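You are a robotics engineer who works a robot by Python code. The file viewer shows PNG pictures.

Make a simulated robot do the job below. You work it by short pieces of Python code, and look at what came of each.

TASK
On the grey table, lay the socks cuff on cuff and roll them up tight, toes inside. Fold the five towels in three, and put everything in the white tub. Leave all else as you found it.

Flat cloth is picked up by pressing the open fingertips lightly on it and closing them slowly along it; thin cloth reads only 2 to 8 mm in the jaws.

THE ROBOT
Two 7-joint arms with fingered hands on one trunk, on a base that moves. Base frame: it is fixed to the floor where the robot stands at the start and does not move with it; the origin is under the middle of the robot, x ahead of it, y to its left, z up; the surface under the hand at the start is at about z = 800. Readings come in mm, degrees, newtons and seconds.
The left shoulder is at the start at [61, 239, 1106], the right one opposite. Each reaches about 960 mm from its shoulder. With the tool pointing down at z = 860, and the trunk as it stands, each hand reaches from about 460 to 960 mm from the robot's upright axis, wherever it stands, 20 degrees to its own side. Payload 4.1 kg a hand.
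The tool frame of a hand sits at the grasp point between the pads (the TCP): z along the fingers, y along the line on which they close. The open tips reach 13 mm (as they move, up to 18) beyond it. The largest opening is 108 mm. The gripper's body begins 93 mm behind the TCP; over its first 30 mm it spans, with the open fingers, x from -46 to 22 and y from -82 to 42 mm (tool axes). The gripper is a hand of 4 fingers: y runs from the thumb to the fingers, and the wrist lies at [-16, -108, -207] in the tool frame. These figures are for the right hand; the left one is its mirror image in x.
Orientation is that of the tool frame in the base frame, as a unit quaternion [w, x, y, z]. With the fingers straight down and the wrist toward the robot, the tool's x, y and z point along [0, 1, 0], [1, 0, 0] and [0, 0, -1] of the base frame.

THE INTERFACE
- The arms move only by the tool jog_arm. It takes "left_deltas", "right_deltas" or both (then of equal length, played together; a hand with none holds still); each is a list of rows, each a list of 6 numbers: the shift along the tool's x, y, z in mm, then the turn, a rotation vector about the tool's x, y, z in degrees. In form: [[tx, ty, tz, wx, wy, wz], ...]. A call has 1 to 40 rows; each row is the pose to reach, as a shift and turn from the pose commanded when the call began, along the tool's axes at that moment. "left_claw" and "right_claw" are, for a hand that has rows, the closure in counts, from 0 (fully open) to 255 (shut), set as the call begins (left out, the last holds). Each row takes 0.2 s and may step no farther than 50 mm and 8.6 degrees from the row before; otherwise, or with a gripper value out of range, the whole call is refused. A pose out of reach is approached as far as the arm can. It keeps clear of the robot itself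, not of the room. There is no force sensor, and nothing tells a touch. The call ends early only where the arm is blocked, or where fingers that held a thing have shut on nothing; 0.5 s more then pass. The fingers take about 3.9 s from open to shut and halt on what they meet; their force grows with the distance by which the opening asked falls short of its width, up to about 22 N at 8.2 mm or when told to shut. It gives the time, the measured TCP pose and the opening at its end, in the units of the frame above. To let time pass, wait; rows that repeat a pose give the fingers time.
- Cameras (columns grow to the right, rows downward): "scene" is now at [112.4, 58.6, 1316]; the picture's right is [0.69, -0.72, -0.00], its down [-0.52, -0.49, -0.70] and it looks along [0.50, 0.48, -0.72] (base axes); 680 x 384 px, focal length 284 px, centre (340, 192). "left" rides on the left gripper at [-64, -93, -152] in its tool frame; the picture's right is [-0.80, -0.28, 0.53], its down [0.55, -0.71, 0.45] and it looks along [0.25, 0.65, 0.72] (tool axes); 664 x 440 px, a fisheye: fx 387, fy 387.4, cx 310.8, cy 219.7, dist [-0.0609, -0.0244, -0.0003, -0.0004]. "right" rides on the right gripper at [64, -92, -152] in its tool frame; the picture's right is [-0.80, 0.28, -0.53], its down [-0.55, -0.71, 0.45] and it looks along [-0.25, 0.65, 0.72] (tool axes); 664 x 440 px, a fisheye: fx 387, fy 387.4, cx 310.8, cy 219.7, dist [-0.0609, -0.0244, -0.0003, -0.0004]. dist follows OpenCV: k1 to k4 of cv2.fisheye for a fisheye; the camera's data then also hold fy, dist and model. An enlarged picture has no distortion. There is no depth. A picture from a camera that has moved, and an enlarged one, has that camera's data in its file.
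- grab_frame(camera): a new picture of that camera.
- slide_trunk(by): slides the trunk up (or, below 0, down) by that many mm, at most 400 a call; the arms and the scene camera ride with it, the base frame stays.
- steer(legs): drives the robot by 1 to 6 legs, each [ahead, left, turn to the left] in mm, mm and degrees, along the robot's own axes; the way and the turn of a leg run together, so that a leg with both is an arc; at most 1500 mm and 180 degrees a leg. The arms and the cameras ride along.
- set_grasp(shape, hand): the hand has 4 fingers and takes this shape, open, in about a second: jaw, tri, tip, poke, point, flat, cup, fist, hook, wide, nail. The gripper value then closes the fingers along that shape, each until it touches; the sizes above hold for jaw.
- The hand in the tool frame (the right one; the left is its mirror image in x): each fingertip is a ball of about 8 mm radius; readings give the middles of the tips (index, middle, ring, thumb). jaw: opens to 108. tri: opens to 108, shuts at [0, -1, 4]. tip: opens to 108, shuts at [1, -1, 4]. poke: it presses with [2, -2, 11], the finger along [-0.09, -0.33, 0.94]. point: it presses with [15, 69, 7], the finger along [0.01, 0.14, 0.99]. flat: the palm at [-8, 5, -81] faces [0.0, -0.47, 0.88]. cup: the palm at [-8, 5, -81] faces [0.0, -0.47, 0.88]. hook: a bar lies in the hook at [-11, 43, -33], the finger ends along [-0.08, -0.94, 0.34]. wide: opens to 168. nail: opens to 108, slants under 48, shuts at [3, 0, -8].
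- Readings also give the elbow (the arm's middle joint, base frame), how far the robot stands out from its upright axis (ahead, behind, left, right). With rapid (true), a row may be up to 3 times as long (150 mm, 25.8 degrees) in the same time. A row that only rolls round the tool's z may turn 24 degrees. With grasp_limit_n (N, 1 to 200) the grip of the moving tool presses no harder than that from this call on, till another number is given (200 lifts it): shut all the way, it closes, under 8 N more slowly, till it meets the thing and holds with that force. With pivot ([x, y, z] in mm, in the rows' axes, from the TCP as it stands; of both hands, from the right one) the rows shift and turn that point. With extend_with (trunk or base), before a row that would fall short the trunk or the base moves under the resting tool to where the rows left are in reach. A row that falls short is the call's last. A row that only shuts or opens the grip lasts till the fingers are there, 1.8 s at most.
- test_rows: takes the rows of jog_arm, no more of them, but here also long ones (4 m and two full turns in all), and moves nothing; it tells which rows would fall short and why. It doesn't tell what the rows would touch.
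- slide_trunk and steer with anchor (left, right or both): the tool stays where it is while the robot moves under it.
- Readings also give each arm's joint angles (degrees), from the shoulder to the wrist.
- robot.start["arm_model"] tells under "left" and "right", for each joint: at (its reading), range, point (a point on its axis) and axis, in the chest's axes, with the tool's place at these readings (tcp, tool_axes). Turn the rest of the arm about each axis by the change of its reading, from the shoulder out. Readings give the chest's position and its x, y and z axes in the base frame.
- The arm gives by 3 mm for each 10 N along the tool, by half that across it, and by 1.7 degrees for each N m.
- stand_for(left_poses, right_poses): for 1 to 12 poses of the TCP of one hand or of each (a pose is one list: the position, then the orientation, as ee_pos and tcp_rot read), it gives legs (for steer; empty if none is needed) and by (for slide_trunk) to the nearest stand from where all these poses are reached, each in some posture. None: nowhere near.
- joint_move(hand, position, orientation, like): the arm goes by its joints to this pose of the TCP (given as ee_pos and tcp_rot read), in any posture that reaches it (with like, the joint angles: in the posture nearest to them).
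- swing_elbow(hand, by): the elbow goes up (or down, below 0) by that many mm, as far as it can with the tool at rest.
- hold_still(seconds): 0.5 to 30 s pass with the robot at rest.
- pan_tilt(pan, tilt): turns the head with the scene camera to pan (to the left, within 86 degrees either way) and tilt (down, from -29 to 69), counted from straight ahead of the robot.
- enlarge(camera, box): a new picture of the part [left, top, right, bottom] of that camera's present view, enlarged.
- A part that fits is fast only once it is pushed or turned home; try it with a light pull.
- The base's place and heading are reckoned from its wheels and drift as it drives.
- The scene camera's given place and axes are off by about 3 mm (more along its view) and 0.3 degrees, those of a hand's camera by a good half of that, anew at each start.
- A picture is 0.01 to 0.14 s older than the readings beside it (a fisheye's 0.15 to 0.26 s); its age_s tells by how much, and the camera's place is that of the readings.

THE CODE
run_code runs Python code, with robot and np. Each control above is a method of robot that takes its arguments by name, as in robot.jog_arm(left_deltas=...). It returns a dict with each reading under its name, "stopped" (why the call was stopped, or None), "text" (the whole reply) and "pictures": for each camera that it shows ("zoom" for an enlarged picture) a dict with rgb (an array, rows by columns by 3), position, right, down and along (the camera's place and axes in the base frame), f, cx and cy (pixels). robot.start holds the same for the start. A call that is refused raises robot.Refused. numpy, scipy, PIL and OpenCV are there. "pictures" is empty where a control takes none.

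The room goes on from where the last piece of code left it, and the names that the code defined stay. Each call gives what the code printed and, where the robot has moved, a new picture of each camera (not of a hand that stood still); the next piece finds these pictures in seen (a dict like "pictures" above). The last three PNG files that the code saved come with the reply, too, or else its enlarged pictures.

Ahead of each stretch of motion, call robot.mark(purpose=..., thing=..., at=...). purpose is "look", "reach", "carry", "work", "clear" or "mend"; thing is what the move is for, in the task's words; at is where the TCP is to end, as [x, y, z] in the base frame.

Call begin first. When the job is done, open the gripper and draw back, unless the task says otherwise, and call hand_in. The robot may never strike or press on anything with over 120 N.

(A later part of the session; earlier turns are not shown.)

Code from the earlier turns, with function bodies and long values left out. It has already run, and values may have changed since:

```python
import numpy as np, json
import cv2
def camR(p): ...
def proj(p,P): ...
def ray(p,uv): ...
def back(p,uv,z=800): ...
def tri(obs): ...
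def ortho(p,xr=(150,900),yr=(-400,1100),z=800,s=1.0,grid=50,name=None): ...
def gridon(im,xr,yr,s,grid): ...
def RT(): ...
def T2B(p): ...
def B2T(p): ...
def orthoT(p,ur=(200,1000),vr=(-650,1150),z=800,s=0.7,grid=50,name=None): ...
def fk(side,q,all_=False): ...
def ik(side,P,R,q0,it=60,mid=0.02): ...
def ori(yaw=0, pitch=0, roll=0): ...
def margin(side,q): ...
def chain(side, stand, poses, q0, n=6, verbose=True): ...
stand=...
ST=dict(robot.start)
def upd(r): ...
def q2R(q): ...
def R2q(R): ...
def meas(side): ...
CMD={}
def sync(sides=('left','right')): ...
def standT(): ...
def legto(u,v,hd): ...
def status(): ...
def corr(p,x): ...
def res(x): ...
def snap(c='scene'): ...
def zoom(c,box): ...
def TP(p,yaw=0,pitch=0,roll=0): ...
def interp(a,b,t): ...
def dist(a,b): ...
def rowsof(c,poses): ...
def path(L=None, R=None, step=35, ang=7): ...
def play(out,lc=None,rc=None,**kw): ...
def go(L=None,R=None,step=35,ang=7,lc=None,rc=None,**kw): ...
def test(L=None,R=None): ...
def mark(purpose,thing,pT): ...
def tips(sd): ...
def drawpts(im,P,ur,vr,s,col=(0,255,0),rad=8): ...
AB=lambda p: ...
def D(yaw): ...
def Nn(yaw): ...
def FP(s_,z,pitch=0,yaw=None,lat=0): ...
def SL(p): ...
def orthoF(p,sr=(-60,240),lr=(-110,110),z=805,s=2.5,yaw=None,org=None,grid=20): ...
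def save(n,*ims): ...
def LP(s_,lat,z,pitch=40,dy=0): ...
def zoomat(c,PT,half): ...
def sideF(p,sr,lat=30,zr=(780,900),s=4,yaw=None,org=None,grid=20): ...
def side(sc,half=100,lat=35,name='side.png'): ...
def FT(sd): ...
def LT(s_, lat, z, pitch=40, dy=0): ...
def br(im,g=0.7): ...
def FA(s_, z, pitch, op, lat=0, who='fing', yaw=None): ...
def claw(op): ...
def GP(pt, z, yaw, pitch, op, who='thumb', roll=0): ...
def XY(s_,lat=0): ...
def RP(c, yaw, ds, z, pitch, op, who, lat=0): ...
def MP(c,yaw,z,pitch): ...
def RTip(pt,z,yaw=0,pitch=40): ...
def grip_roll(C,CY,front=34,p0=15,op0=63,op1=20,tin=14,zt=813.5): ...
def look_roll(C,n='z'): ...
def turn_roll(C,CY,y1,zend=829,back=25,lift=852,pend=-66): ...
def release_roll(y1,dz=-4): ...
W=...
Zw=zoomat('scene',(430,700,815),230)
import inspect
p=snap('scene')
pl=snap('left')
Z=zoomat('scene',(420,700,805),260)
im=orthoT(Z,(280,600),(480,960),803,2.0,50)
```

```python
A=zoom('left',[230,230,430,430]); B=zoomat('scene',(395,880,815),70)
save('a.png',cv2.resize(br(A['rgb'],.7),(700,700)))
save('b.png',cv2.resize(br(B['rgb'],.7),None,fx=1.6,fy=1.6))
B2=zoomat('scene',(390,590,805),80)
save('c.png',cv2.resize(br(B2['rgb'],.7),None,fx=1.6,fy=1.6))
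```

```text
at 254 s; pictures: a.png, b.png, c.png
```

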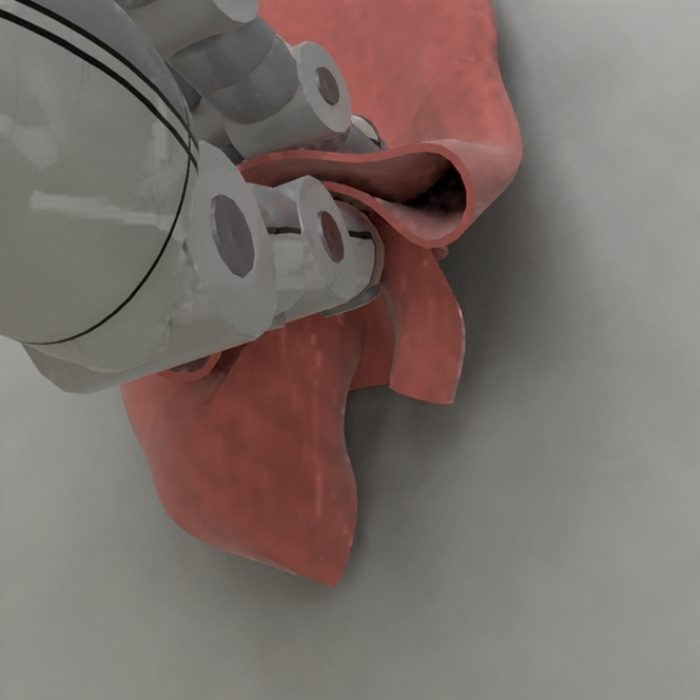

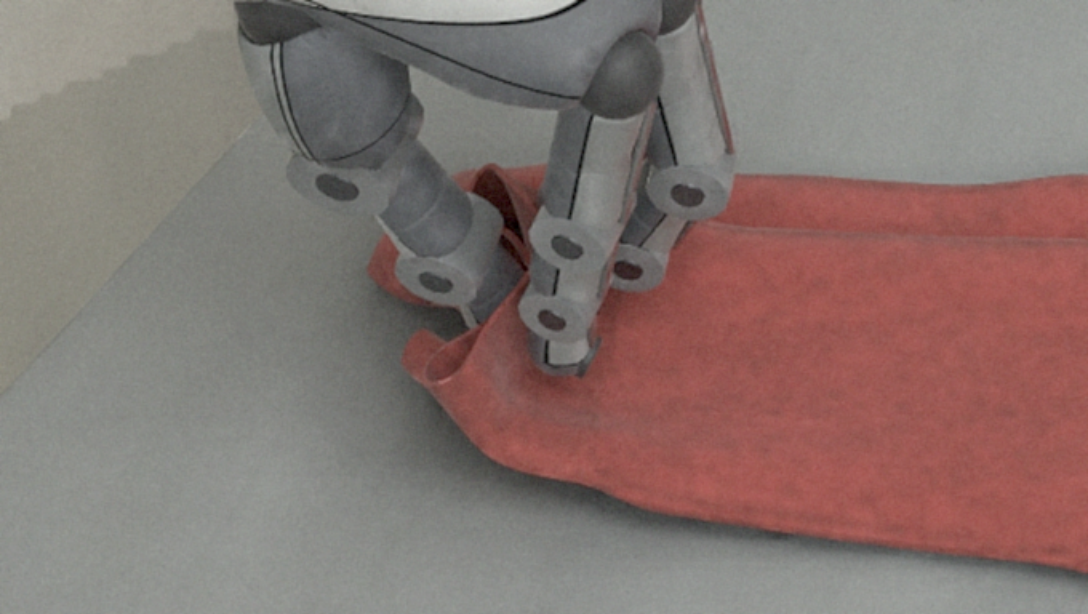

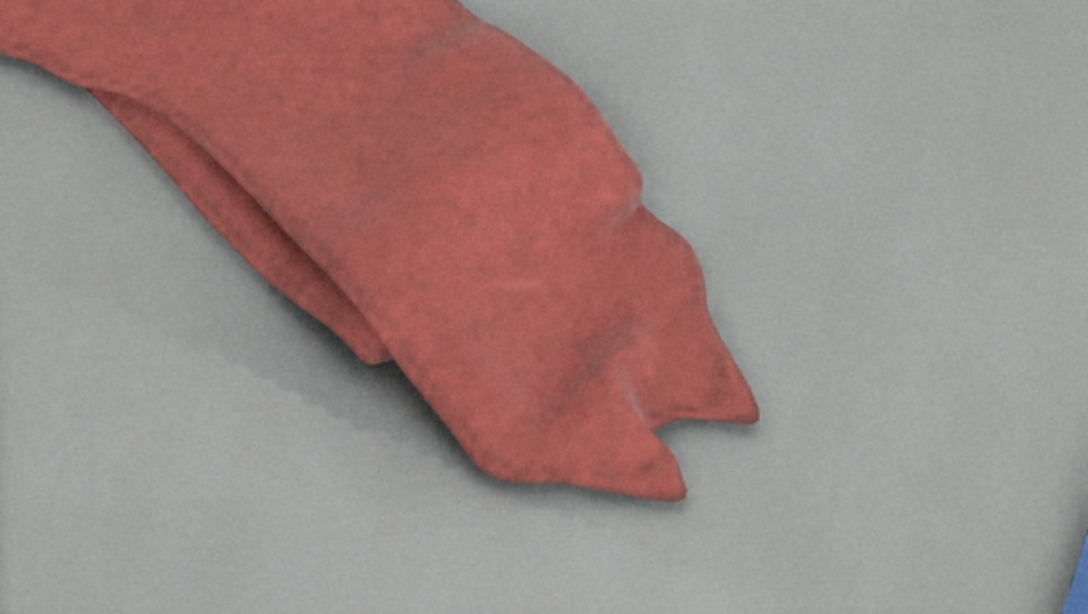

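```python
mark('clear','socks',(385,880,860))
f=tips('left')[:2].mean(0)
P0=B2T(CMD['left'][0]); fp=P0[:2]+8*D(-65)
rows=[]
for i in range(1,8):
    op=5.6*(i-0.5)
    rows.append(GP(fp+min(i,4)*2*D(115),[822,818,815,815,815,816,818][i-1],-65,2,op,'fing'))
play({'left':rows},lc=claw(36))
print(ST['left_opening'],tips('left'))
mark('reach','toe of the upper sock',(380,568,850))
P1=B2T(CMD['left'][0])
go(L=[TP((P1[0],P1[1],865),-67,2),TP((385,720,890),-82,2),TP((380,575,860),-94.5,2)],step=[16,40,35],ang=7)
status()
Z=zoomat('scene',(420,720,805),260)
save('a.png',orthoT(Z,(280,600),(480,980),803,2.0,50))
A=zoom('left',[200,140,520,440]); save('b.png',br(A['rgb'],.7))
```

```text
36.1 [[383.2 871.5 819.7]
 [398.7 880.5 819.6]
 [415.2 886.9 823.9]
 [370.3 924.1 819.7]]
t 259.9 stand [-92.8 476.1   9.4] chest z 1228.6 out [570.0, 290.0, 510.0, 680.0]
left [380.1 574.4 860.7] yaw -95 pitch 2 open 36.1 cmd-err [ 0.1 -0.6  0.7] q [ 57.  46. -71. 119.  85. -52. -28.] elb [ 219.  977. 1111.]
right [ 418.4  257.6 1000.4] yaw 15 pitch 0 open 53.9 cmd-err [-1.6 -2.4  0.4] q [  59.   94.  -62.  135. -119.   57. -118.] elb [ 199.  -84. 1305.]
at 260 s; pictures: scene, left, a.png, b.png
```

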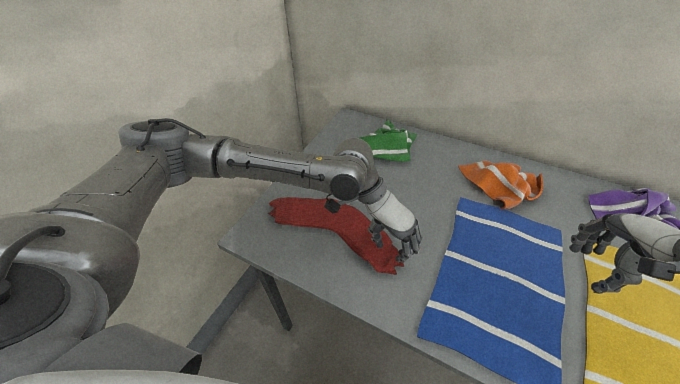

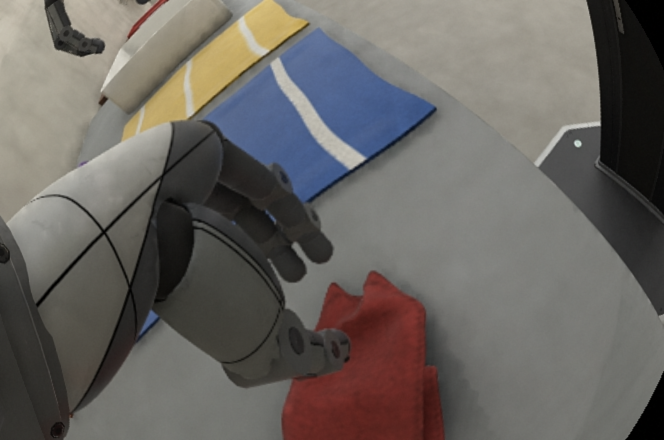

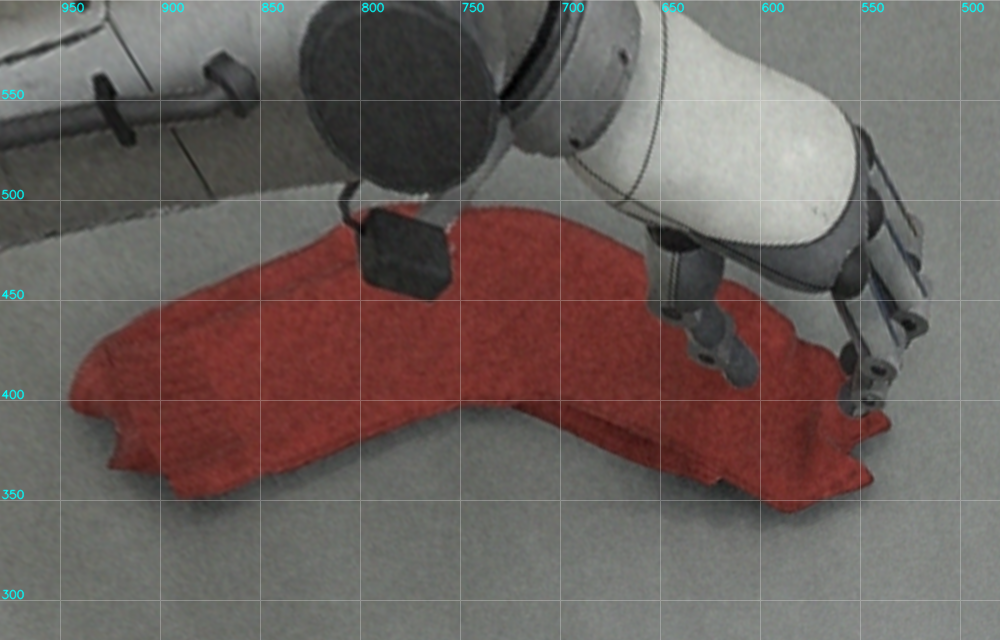

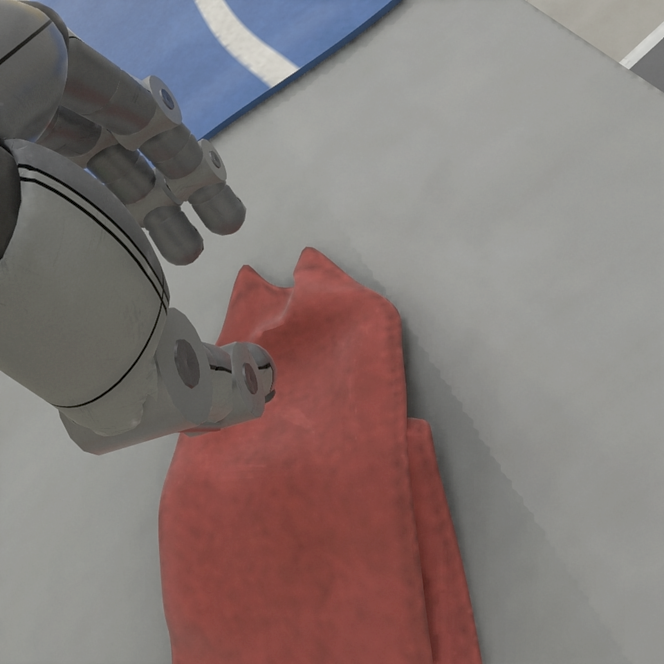

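```python
B=zoomat('scene',(400,900,805),75)
save('a.png',cv2.resize(br(B['rgb'],.7),None,fx=1.6,fy=1.6))
save('b.png',br(orthoT(B,(330,480),(820,980),805,5.0,20),.7))
```

```text
at 260 s; pictures: a.png, b.png
```

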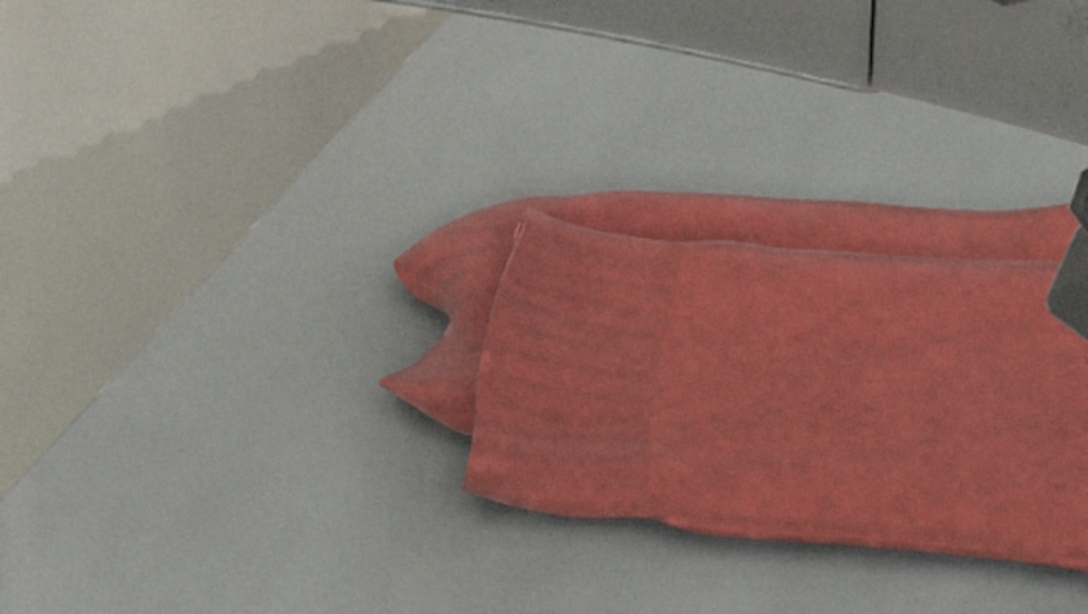

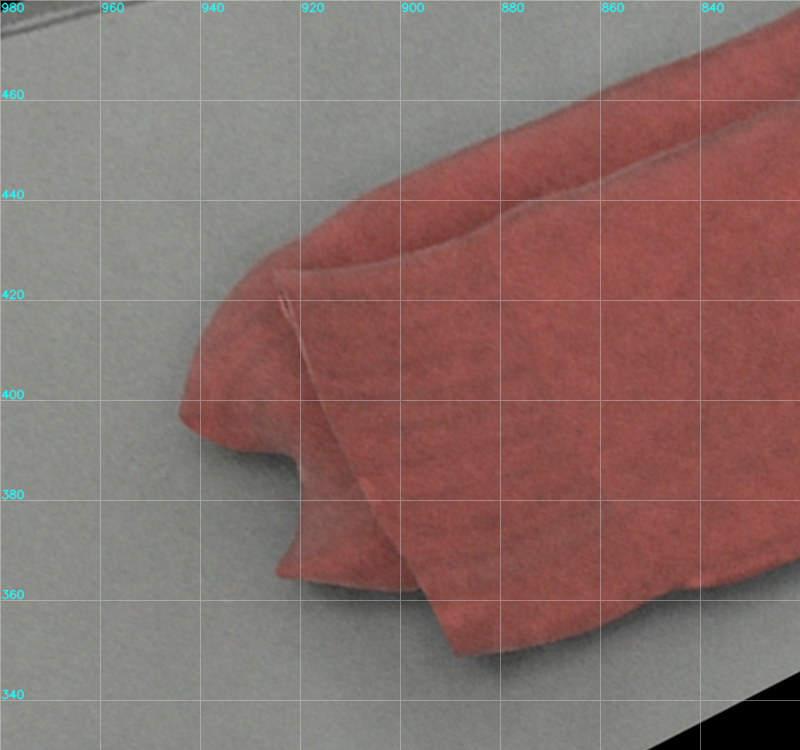

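```python
A=zoom('left',[385,345,465,440]); 
a=A['rgb'].astype(float); 
save('a.png',br(A['rgb'],.6))
B=zoomat('scene',(375,650,805),50)
save('b.png',cv2.resize(br(B['rgb'],.6),None,fx=1.6,fy=1.6))
B=zoomat('scene',(400,925,805),40)
save('c.png',cv2.resize(br(B['rgb'],.6),None,fx=1.6,fy=1.6))
```

```text
at 260 s; pictures: a.png, b.png, c.png
```

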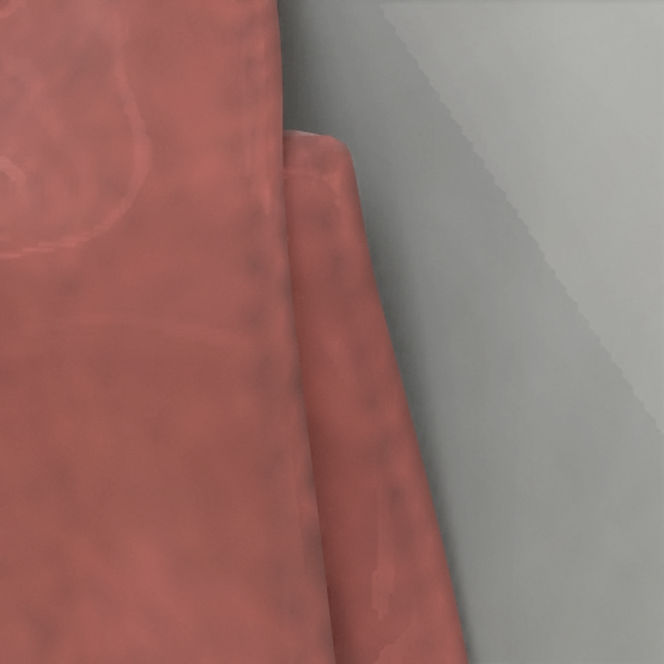

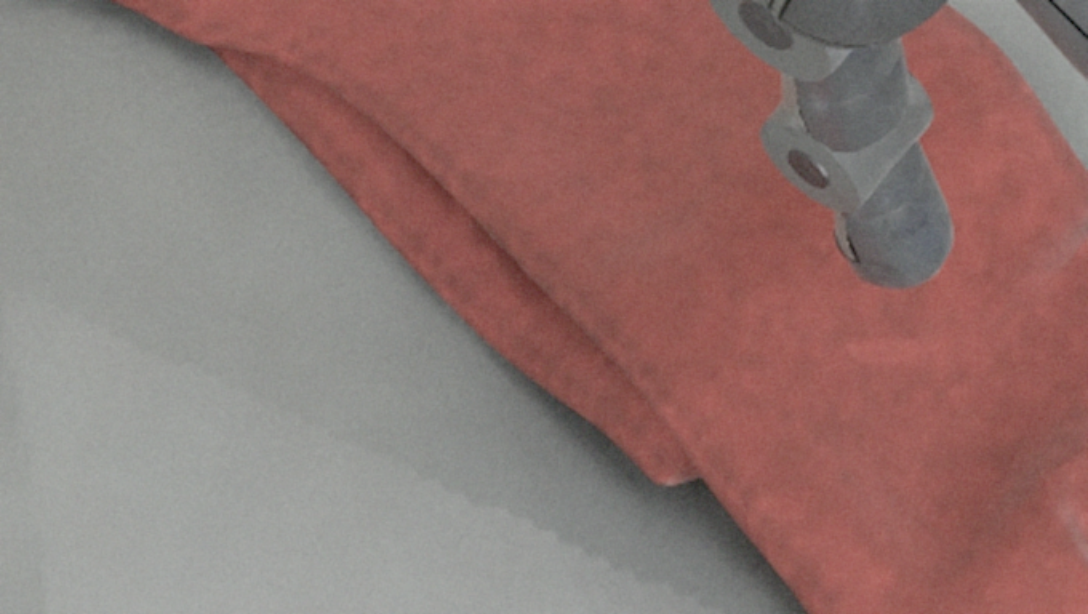

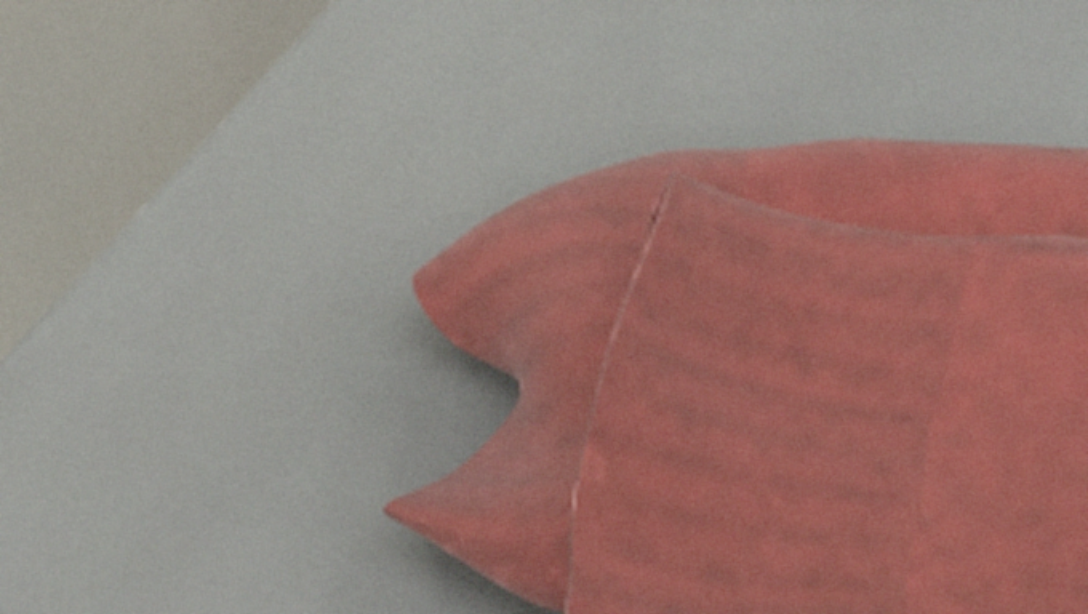

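```python
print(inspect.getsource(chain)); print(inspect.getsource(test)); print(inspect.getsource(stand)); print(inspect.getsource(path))
W=[TP((380,566,813),-94.5,2),TP((385,640,900),-94.5,2),TP((392,760,1020),-94.5,2),TP((400,880,1140),-94.5,2),TP((400,960,1175),-94.5,2)]
print(test(L=W))
print(ST['left_joints'] if 'left_joints' in ST else [k for k in ST])
```

```text
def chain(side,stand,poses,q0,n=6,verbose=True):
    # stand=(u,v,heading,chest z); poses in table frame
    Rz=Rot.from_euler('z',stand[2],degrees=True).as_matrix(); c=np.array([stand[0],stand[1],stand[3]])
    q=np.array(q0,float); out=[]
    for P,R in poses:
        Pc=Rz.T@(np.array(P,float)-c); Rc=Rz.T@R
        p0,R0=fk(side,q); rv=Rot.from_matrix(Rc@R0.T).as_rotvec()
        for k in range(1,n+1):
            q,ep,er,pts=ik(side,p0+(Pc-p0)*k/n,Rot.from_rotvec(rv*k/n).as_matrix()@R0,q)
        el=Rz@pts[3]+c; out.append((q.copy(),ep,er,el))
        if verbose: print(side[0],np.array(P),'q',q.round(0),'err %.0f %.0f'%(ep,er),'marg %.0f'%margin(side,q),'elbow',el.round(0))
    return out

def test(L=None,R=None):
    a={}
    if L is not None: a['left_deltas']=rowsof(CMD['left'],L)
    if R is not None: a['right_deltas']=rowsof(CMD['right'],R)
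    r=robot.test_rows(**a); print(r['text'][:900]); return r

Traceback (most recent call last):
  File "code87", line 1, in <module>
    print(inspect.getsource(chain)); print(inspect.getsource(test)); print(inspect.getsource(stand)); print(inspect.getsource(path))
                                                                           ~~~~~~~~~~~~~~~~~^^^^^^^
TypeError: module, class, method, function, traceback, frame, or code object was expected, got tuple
at 260 s; pictures: none, as the robot has not moved
```

```python
pts_=[(380,566,813),(385,640,900),(392,760,1020),(400,880,1140),(400,960,1175)]
W=[TP(q_,-94.5,2) for q_ in pts_]
test(L=W)
print([k for k in ST])
def stnd():
    s=standT(); return (s[0],s[1],s[2],1228.6)
```

```text
every row is in reach
left fingertips at the last pose, as now bent (base frame): [[115.0, 1005.0, 1173.0], [134.0, 1010.0, 1173.0], [151.0, 1012.0, 1177.0], [115.0, 1059.0, 1172.0]]
['stopped', 'text', 't', 'left_ee_pos', 'left_tcp_rot', 'left_opening', 'left_shape', 'left_fingertips', 'left_joint angles', 'left_elbow', 'right_ee_pos', 'right_tcp_rot', 'right_opening', 'right_shape', 'right_fingertips', 'right_joint angles', 'right_elbow', 'trunk travel left (down, up)', 'robot x, y, heading', 'stands out', 'chest position', 'chest axes', 'head pan, tilt', 'pictures', 'arm_model', "left joints allow a turn about the tool's z of", "right joints allow a turn about the tool's z of"]
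at 260 s; pictures: scene
```

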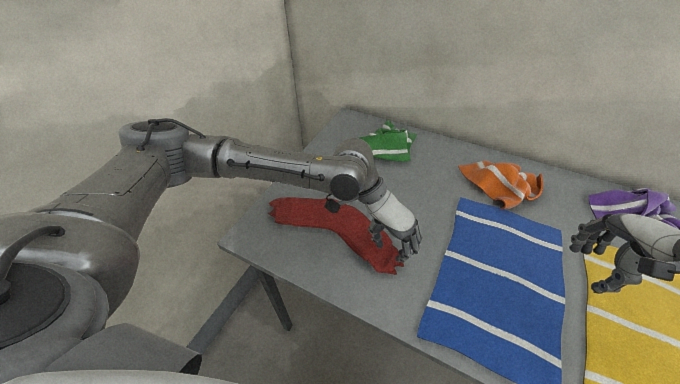

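```python
o=chain('left',stnd(),[(q_,ori(-94.5,2,0)) for q_ in pts_],ST['left_joint angles'])
print()
o=chain('left',stnd(),[(q_,ori(-94.5,p_,0)) for q_,p_ in zip(pts_,[2,-10,-20,-30,-30])],ST['left_joint angles'])
print(robot.start['arm_model']['left'])
```

```text
l [380 566 813] q [ 54.  42. -74. 113.  82. -49. -32.] err 0 0 marg 31 elbow [ 214.  957. 1085.]
l [385 640 900] q [ 58.  55. -67. 119.  97. -54. -38.] err 0 0 marg 25 elbow [ 188. 1012. 1152.]
l [ 392  760 1020] q [ 63.  71. -55. 116. 120. -67. -52.] err 0 0 marg 28 elbow [ 130. 1062. 1235.]
l [ 400  880 1140] q [ 69.  79. -48.  99. 134. -87. -62.] err 0 0 marg 28 elbow [  97. 1074. 1291.]
l [ 400  960 1175] q [ 72.  80. -48.  85. 136. -99. -71.] err 0 0 marg 16 elbow [  91. 1074. 1306.]

l [380 566 813] q [ 54.  42. -74. 113.  82. -49. -32.] err 0 0 marg 31 elbow [ 214.  957. 1085.]
l [385 640 900] q [ 64.  52. -72. 121.  87. -61. -26.] err 0 0 marg 23 elbow [ 216.  992. 1167.]
l [ 392  760 1020] q [ 74.  66. -66. 123. 102. -75. -34.] err 0 0 marg 21 elbow [ 172. 1036. 1266.]
l [ 400  880 1140] q [ 84.  76. -63. 114. 111. -92. -45.] err 0 0 marg 23 elbow [ 128. 1052. 1332.]
l [ 400  960 1175] q [ 85.  81. -63. 105. 113. -97. -58.] err 0 0 marg 18 elbow [  98. 1063. 1345.]
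{'at': [-23.64, 71.89, 43.3, 134.95, 75.57, -81.68, 26.36], 'range': [[-66.0, 170.0], [-23.0, 147.0], [-147.0, 147.0], [2.0, 144.0], [-164.0, 164.0], [-115.0, 115.0], [-172.0, 172.0]], 'point': [[66.7, 163.4, 0.8], [58.0, 236.5, 2.7], [31.5, 344.1, -27.5], [-2.4, 605.0, -87.6], [96.1, 586.3, -41.7], [297.2, 545.8, 70.4], [330.5, 546.0, 26.6]], 'axis': [[0.0009, -0.9547, -0.2974], [0.9172, 0.1193, -0.3802], [0.2309, -0.9367, 0.2632], [0.3927, -0.1578, -0.906], [-0.7932, 0.4405, -0.4205], [-0.3529, -0.8952, -0.272], [-0.6058, -0.0029, 0.7956]], 'slides': [False, False, False, False, False, False, False], 'tcp': [406.4, 530.3, -136.1], 'tool_axes': [[-0.0004, 1.0, 0.0034], [1.0, 0.0004, 0.005], [0.005, 0.0034, -1.0]]}
at 260 s; pictures: none, as the robot has not moved
```

```python
mark('reach','toe of the upper sock',(381,567,812.5))
go(L=[TP((381,567,828),-94.5,2),TP((381,567,812.5),-94.5,2)],step=[17,8])
play({'left':[TP((381,567,812.5),-94.5,2)]*7},lc=255,grasp_limit_n=9)
status()
mark('carry','upper sock',(390,690,945))
go(L=[TP((381,572,840),-94.5,2),TP((385,620,895),-94.5,2),TP((390,680,950),-94.5,2)],step=[14,25,30])
status()
Z=zoomat('scene',(420,720,830),260)
save('a.png',cv2.resize(br(Z['rgb'],.8),None,fx=1.6,fy=1.6))
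```

```text
t 264.8 stand [-92.8 476.1   9.4] chest z 1229.1 out [570.0, 290.0, 490.0, 680.0]
left [381.3 565.7 815.3] yaw -95 pitch 2 open 0.0 cmd-err [ 0.3 -1.3  2.8] q [ 54.  43. -74. 115.  81. -49. -30.] elb [ 219.  962. 1087.]
right [ 418.3  257.5 1000.5] yaw 15 pitch 0 open 53.9 cmd-err [-1.7 -2.5  0.5] q [  59.   94.  -62.  135. -119.   57. -118.] elb [ 199.  -84. 1306.]
t 267.0 stand [-92.9 476.1   9.4] chest z 1229.0 out [600.0, 290.0, 580.0, 680.0]
left [390.2 680.1 951.4] yaw -95 pitch 2 open 0.0 cmd-err [0.2 0.1 1.4] q [ 60.  62. -61. 121. 105. -58. -41.] elb [ 172. 1039. 1187.]
right [ 418.6  257.9 1000.4] yaw 15 pitch 0 open 53.9 cmd-err [-1.4 -2.1  0.4] q [  59.   94.  -62.  135. -119.   57. -118.] elb [ 199.  -84. 1306.]
at 267 s; pictures: scene, left, a.png
```

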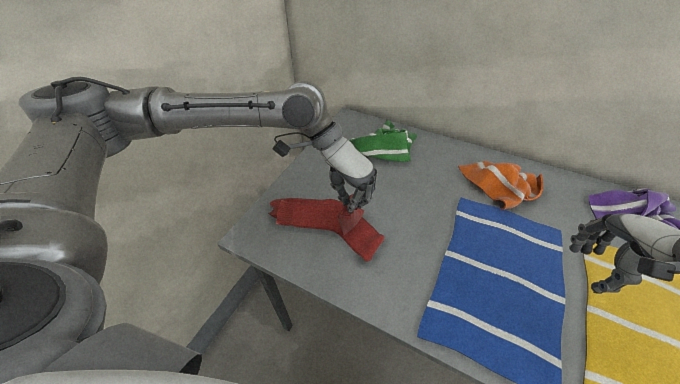

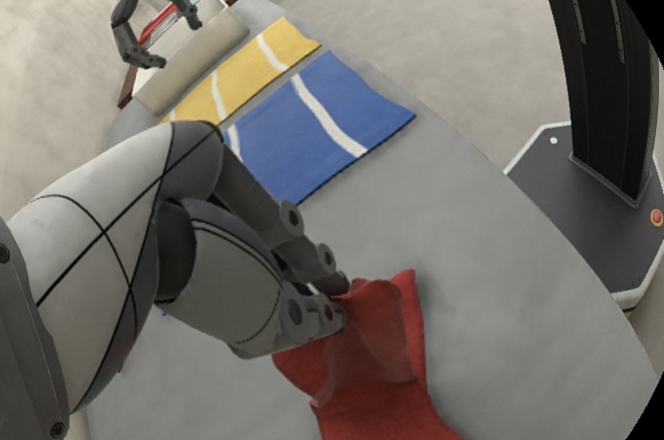

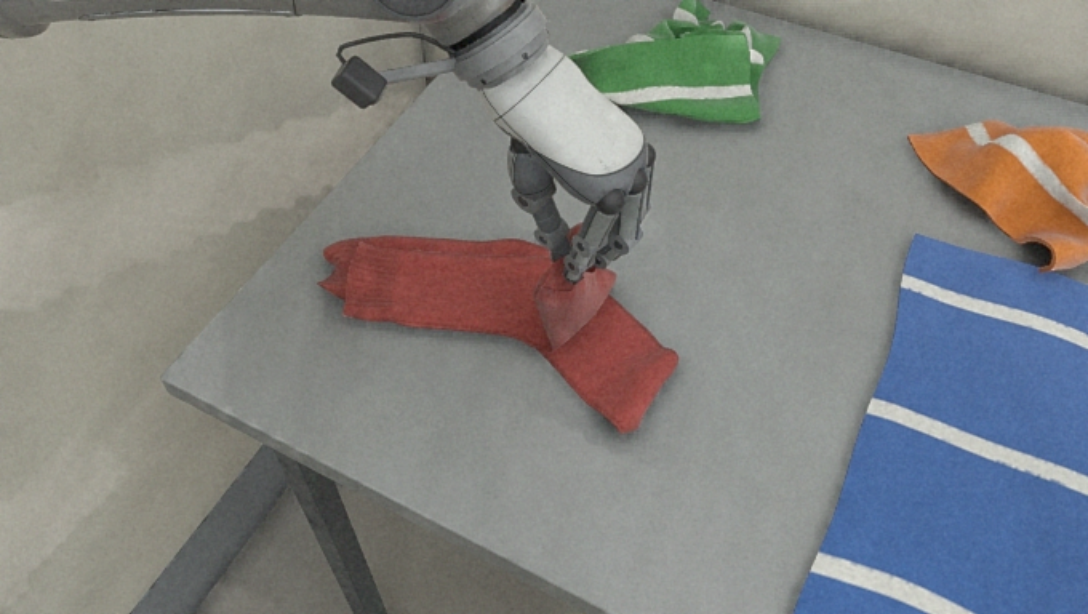

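```python
mark('carry','upper sock',(400,935,1185))
go(L=[TP((396,790,1062),-94.5,2),TP((400,865,1145),-94.5,2),TP((400,895,1185),-94.5,2),TP((400,935,1185),-94.5,2)],step=[32,30,22,14])
status()
Z=zoomat('scene',(400,850,930),260)
save('a.png',cv2.resize(br(Z['rgb'],.8),None,fx=1.6,fy=1.6))
Z=zoomat('scene',(420,760,805),240)
save('b.png',orthoT(Z,(280,600),(520,1020),803,2.0,50))
```

```text
t 271.3 stand [-92.8 476.1   9.4] chest z 1228.6 out [660.0, 290.0, 630.0, 680.0]
left [ 398.7  934.4 1186.6] yaw -95 pitch 2 open 0.0 cmd-err [-1.3 -0.6  1.6] q [ 72.  81. -46.  91. 137. -97. -65.] elb [  90. 1079. 1308.]
right [ 418.3  258.6 1000.7] yaw 15 pitch 0 open 53.9 cmd-err [-1.7 -1.4  0.7] q [  59.   94.  -62.  135. -119.   57. -118.] elb [ 199.  -84. 1305.]
at 272 s; pictures: scene, left, a.png, b.png
```

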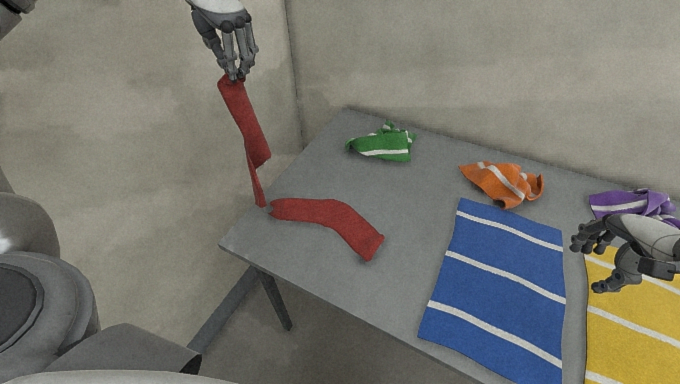

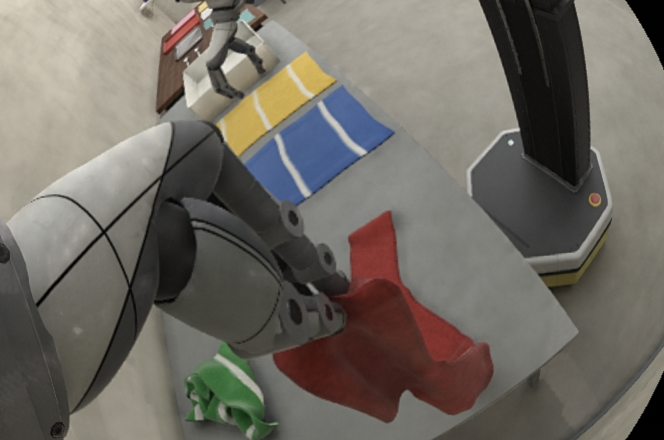

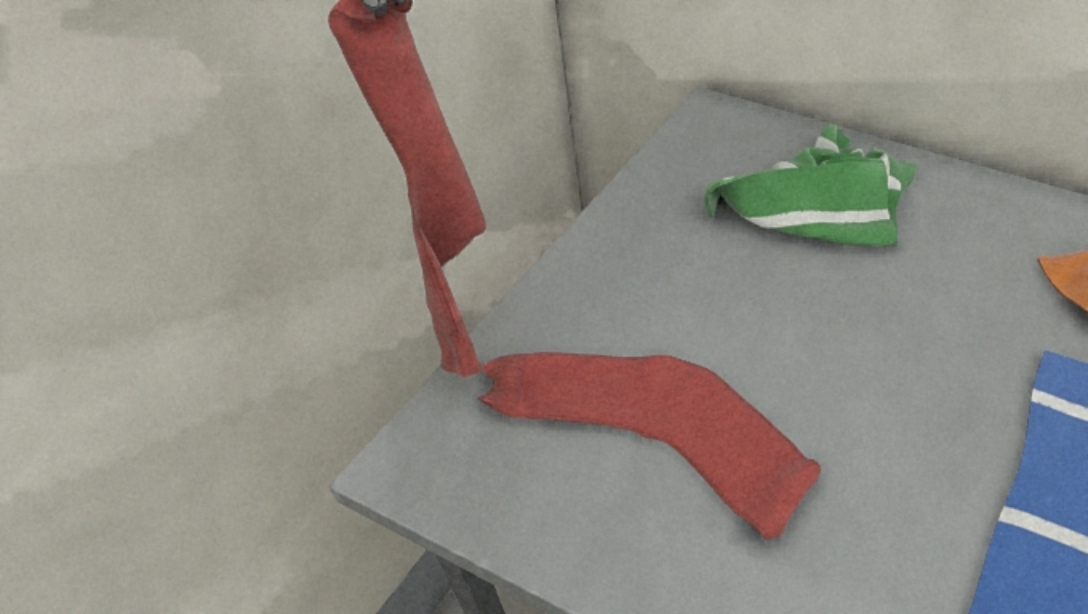

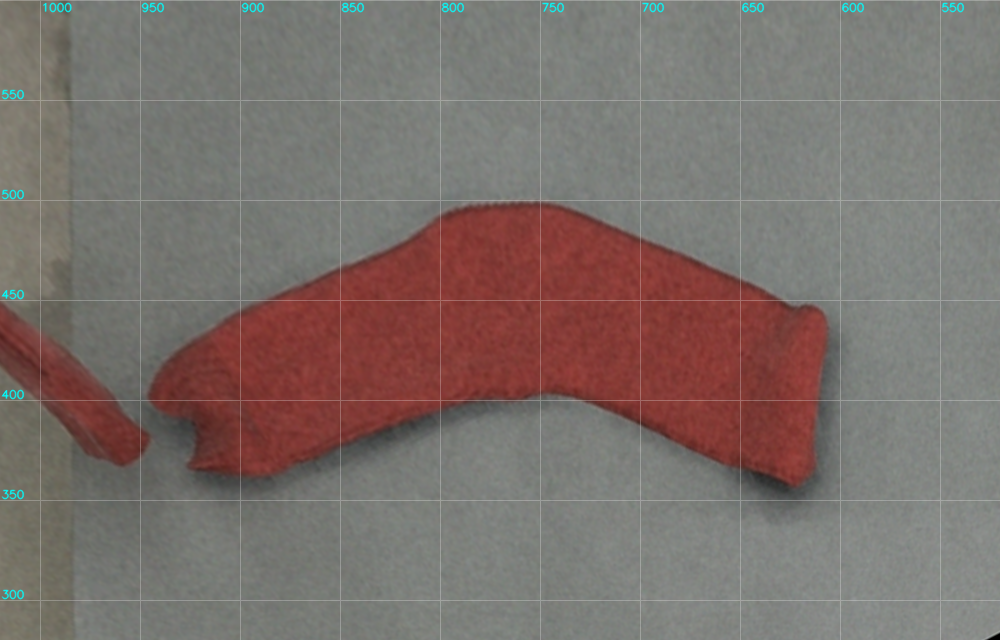

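```python
Z=zoomat('scene',(380,930,880),110)
save('a.png',cv2.resize(br(Z['rgb'],.65),None,fx=1.6,fy=1.6))
A=zoom('left',[270,230,520,440]); save('b.png',br(A['rgb'],.6))
pr=snap('right'); save('c.png',br(pr['rgb']))
print(B2T(Z['position']),B2T(A['position']),B2T(pr['position']))
```

```text
[  30.2  520.1 1434.7] [ 342.5 1037.6 1334.3] [ 312.   294.9 1151.8]
at 272 s; pictures: a.png, b.png, c.png
```

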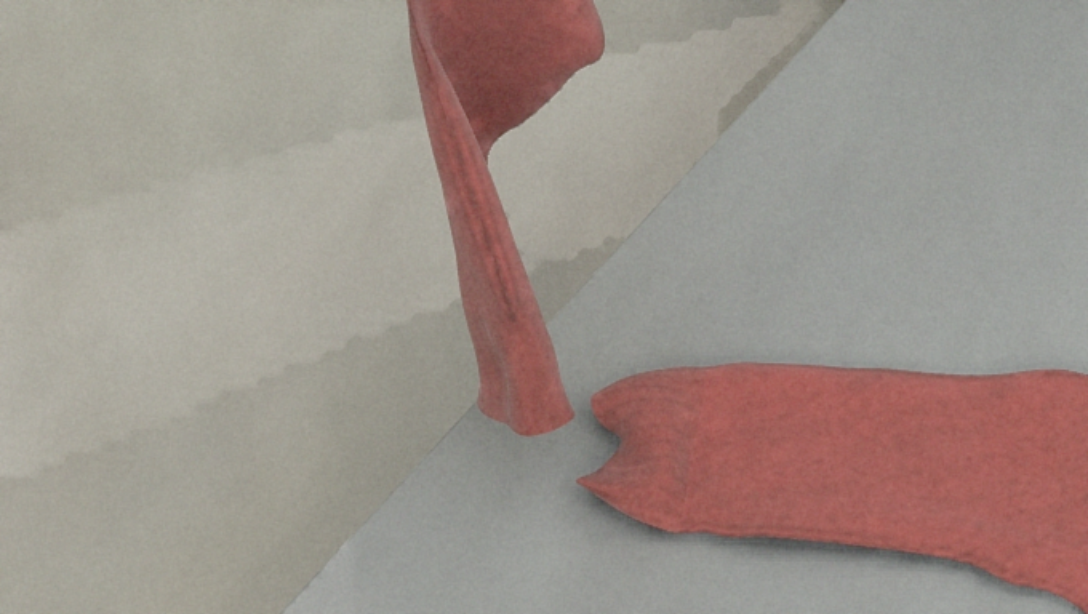

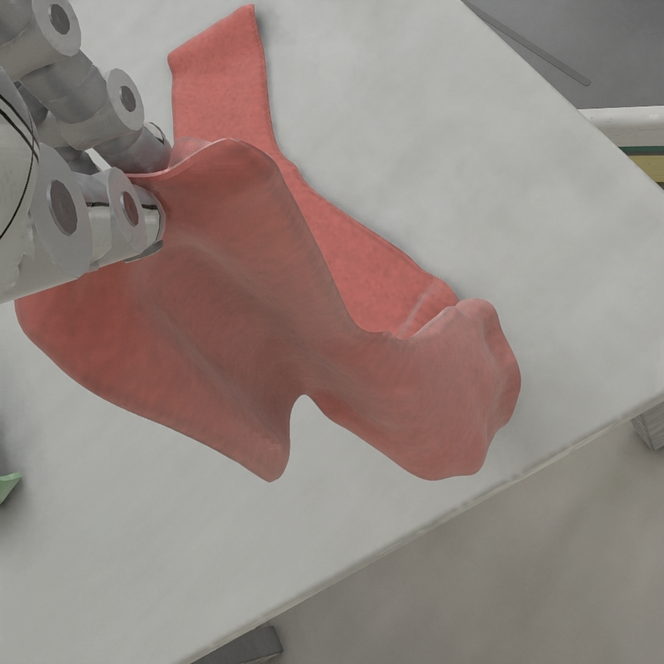

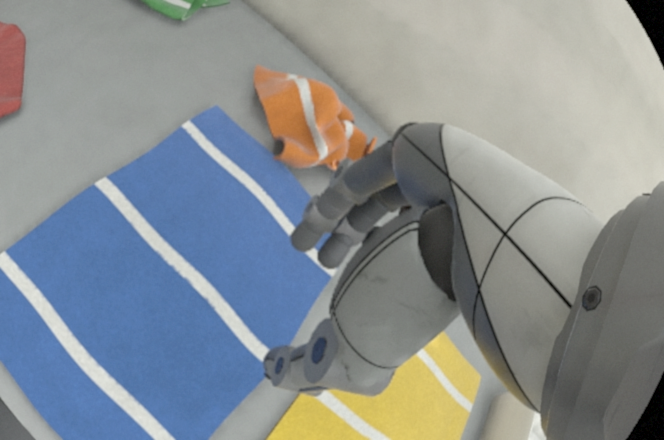

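```python
for z in (810,830,850,870):
    print(z,'L',[B2T(back(A,uv,z))[:2].round() for uv in [(475,300),(520,375),(485,470),(430,478)]],'S',[B2T(back(Z,np.array(uv)/1.6,z))[:2].round() for uv in [(573,415),(530,435),(480,410)]])
for z in (960,990,1020):
    print('heel',z,B2T(back(A,(272,480),z))[:2].round(),B2T(back(Z,np.array((603,50))/1.6,z))[:2].round())
```

```text
810 L [array([353., 903.]), array([359., 947.]), array([405., 977.]), array([433., 968.])] S [array([387., 942.]), array([372., 950.]), array([373., 974.])]
830 L [array([353., 908.]), array([358., 951.]), array([402., 980.]), array([430., 971.])] S [array([375., 928.]), array([361., 936.]), array([362., 960.])]
850 L [array([353., 913.]), array([357., 954.]), array([400., 982.]), array([426., 974.])] S [array([364., 915.]), array([350., 922.]), array([351., 945.])]
870 L [array([352., 919.]), array([357., 958.]), array([398., 984.]), array([423., 976.])] S [array([352., 901.]), array([339., 909.]), array([340., 930.])]
heel 960 [469. 961.] [432. 927.]
heel 990 [459. 967.] [407. 902.]
heel 1020 [449. 973.] [381. 876.]
at 272 s; pictures: none, as the robot has not moved
```

```python
mark('carry','upper sock, cuff on cuff',(392,890,1092))
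W=[TP((388,952,1172),-128,2),TP((386,940,1142),-128,2),TP((388,915,1115),-124,2),TP((392,890,1092),-118,2)]
r=test(L=W)
if 'every row' in r['text']:
    go(L=W,step=[12,12,14,16],ang=5.5)
status()
Z=zoomat('scene',(400,850,900),220)
save('a.png',cv2.resize(br(Z['rgb'],.7),None,fx=1.6,fy=1.6))
save('b.png',orthoT(Z,(280,600),(520,1020),805,2.0,50))
A=zoom('left',[270,230,520,440]); save('c.png',br(A['rgb'],.6))
```

```text
every row is in reach
left fingertips at the last pose, as now bent (base frame): [[121.0, 962.0, 1090.0], [140.0, 958.0, 1088.0], [157.0, 957.0, 1093.0], [133.0, 973.0, 1089.0]]
t 276.2 stand [-92.9 476.1   9.4] chest z 1227.4 out [690.0, 290.0, 620.0, 680.0]
left [ 391.5  889.1 1093.6] yaw -118 pitch 2 open 0.0 cmd-err [-0.5 -0.9  1.6] q [ 75.  76. -60.  96. 137. -96. -85.] elb [ 125. 1067. 1294.]
right [ 418.6  258.4 1000.7] yaw 15 pitch 0 open 53.9 cmd-err [-1.4 -1.6  0.7] q [  59.   95.  -62.  135. -119.   57. -118.] elb [ 198.  -84. 1305.]
at 276 s; pictures: scene, left, a.png, b.png, c.png
```

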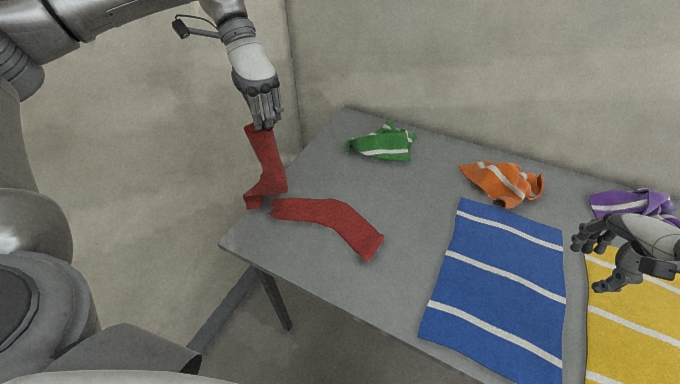

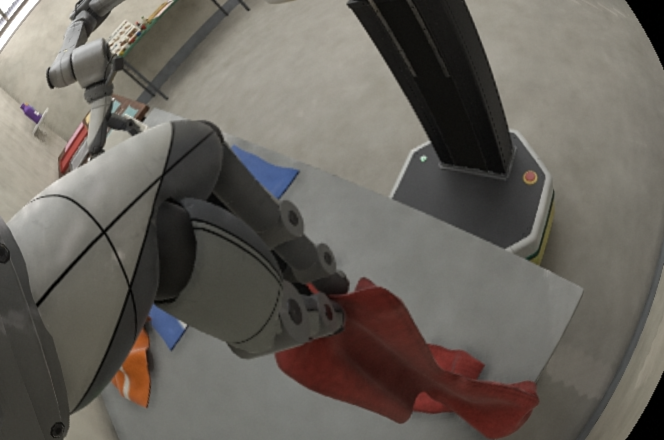

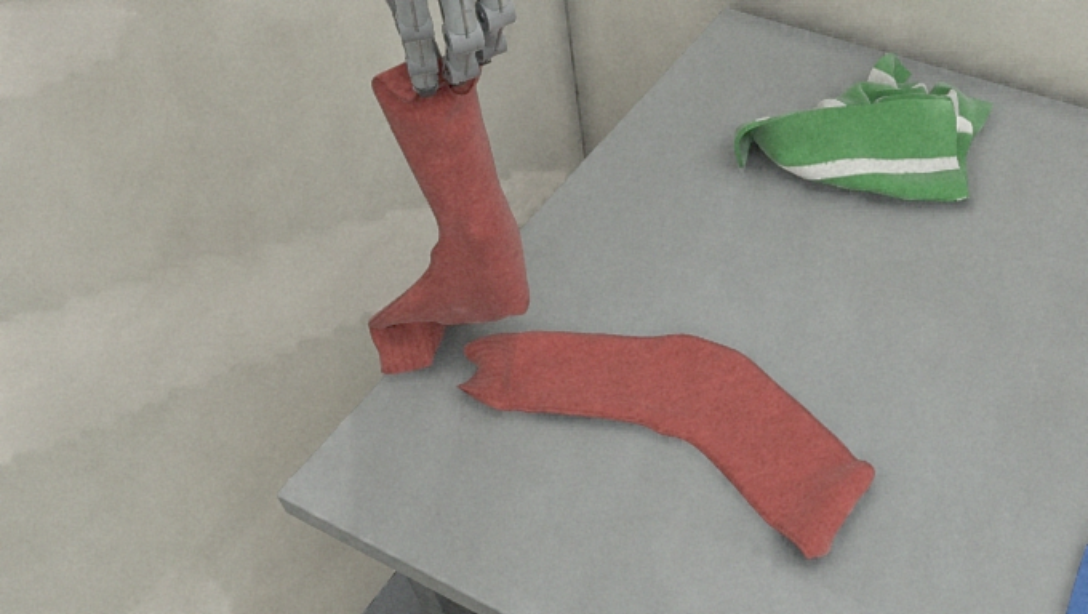

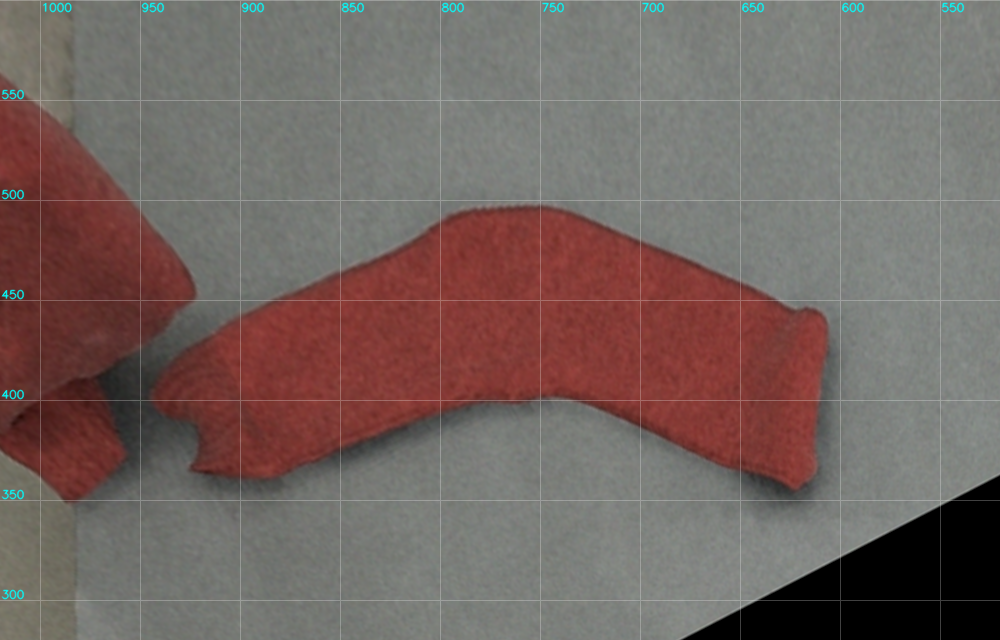

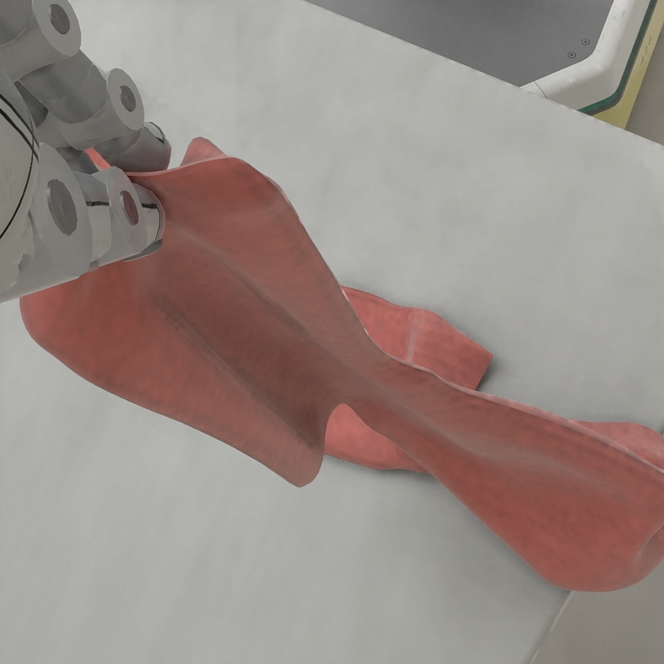

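```python
W=[TP((394,840,1100),-112,2),TP((396,790,1090),-105,2)]
go(L=W,step=[18,16],ang=5.5)
status()
Z=zoomat('scene',(400,850,900),220)
save('a.png',cv2.resize(br(Z['rgb'],.7),None,fx=1.6,fy=1.6))
save('b.png',orthoT(Z,(280,600),(520,1020),805,2.0,50))
```

```text
t 278.5 stand [-92.9 476.1   9.4] chest z 1229.3 out [650.0, 290.0, 610.0, 680.0]
left [ 395.4  789.1 1091.5] yaw -105 pitch 2 open 0.0 cmd-err [-0.6 -0.9  1.5] q [ 76.  74. -60. 109. 134. -78. -64.] elb [ 138. 1060. 1295.]
right [ 418.3  258.3 1000.4] yaw 15 pitch 0 open 53.9 cmd-err [-1.7 -1.7  0.4] q [  59.   94.  -62.  135. -120.   57. -118.] elb [ 199.  -84. 1306.]
at 279 s; pictures: scene, left, a.png, b.png
```

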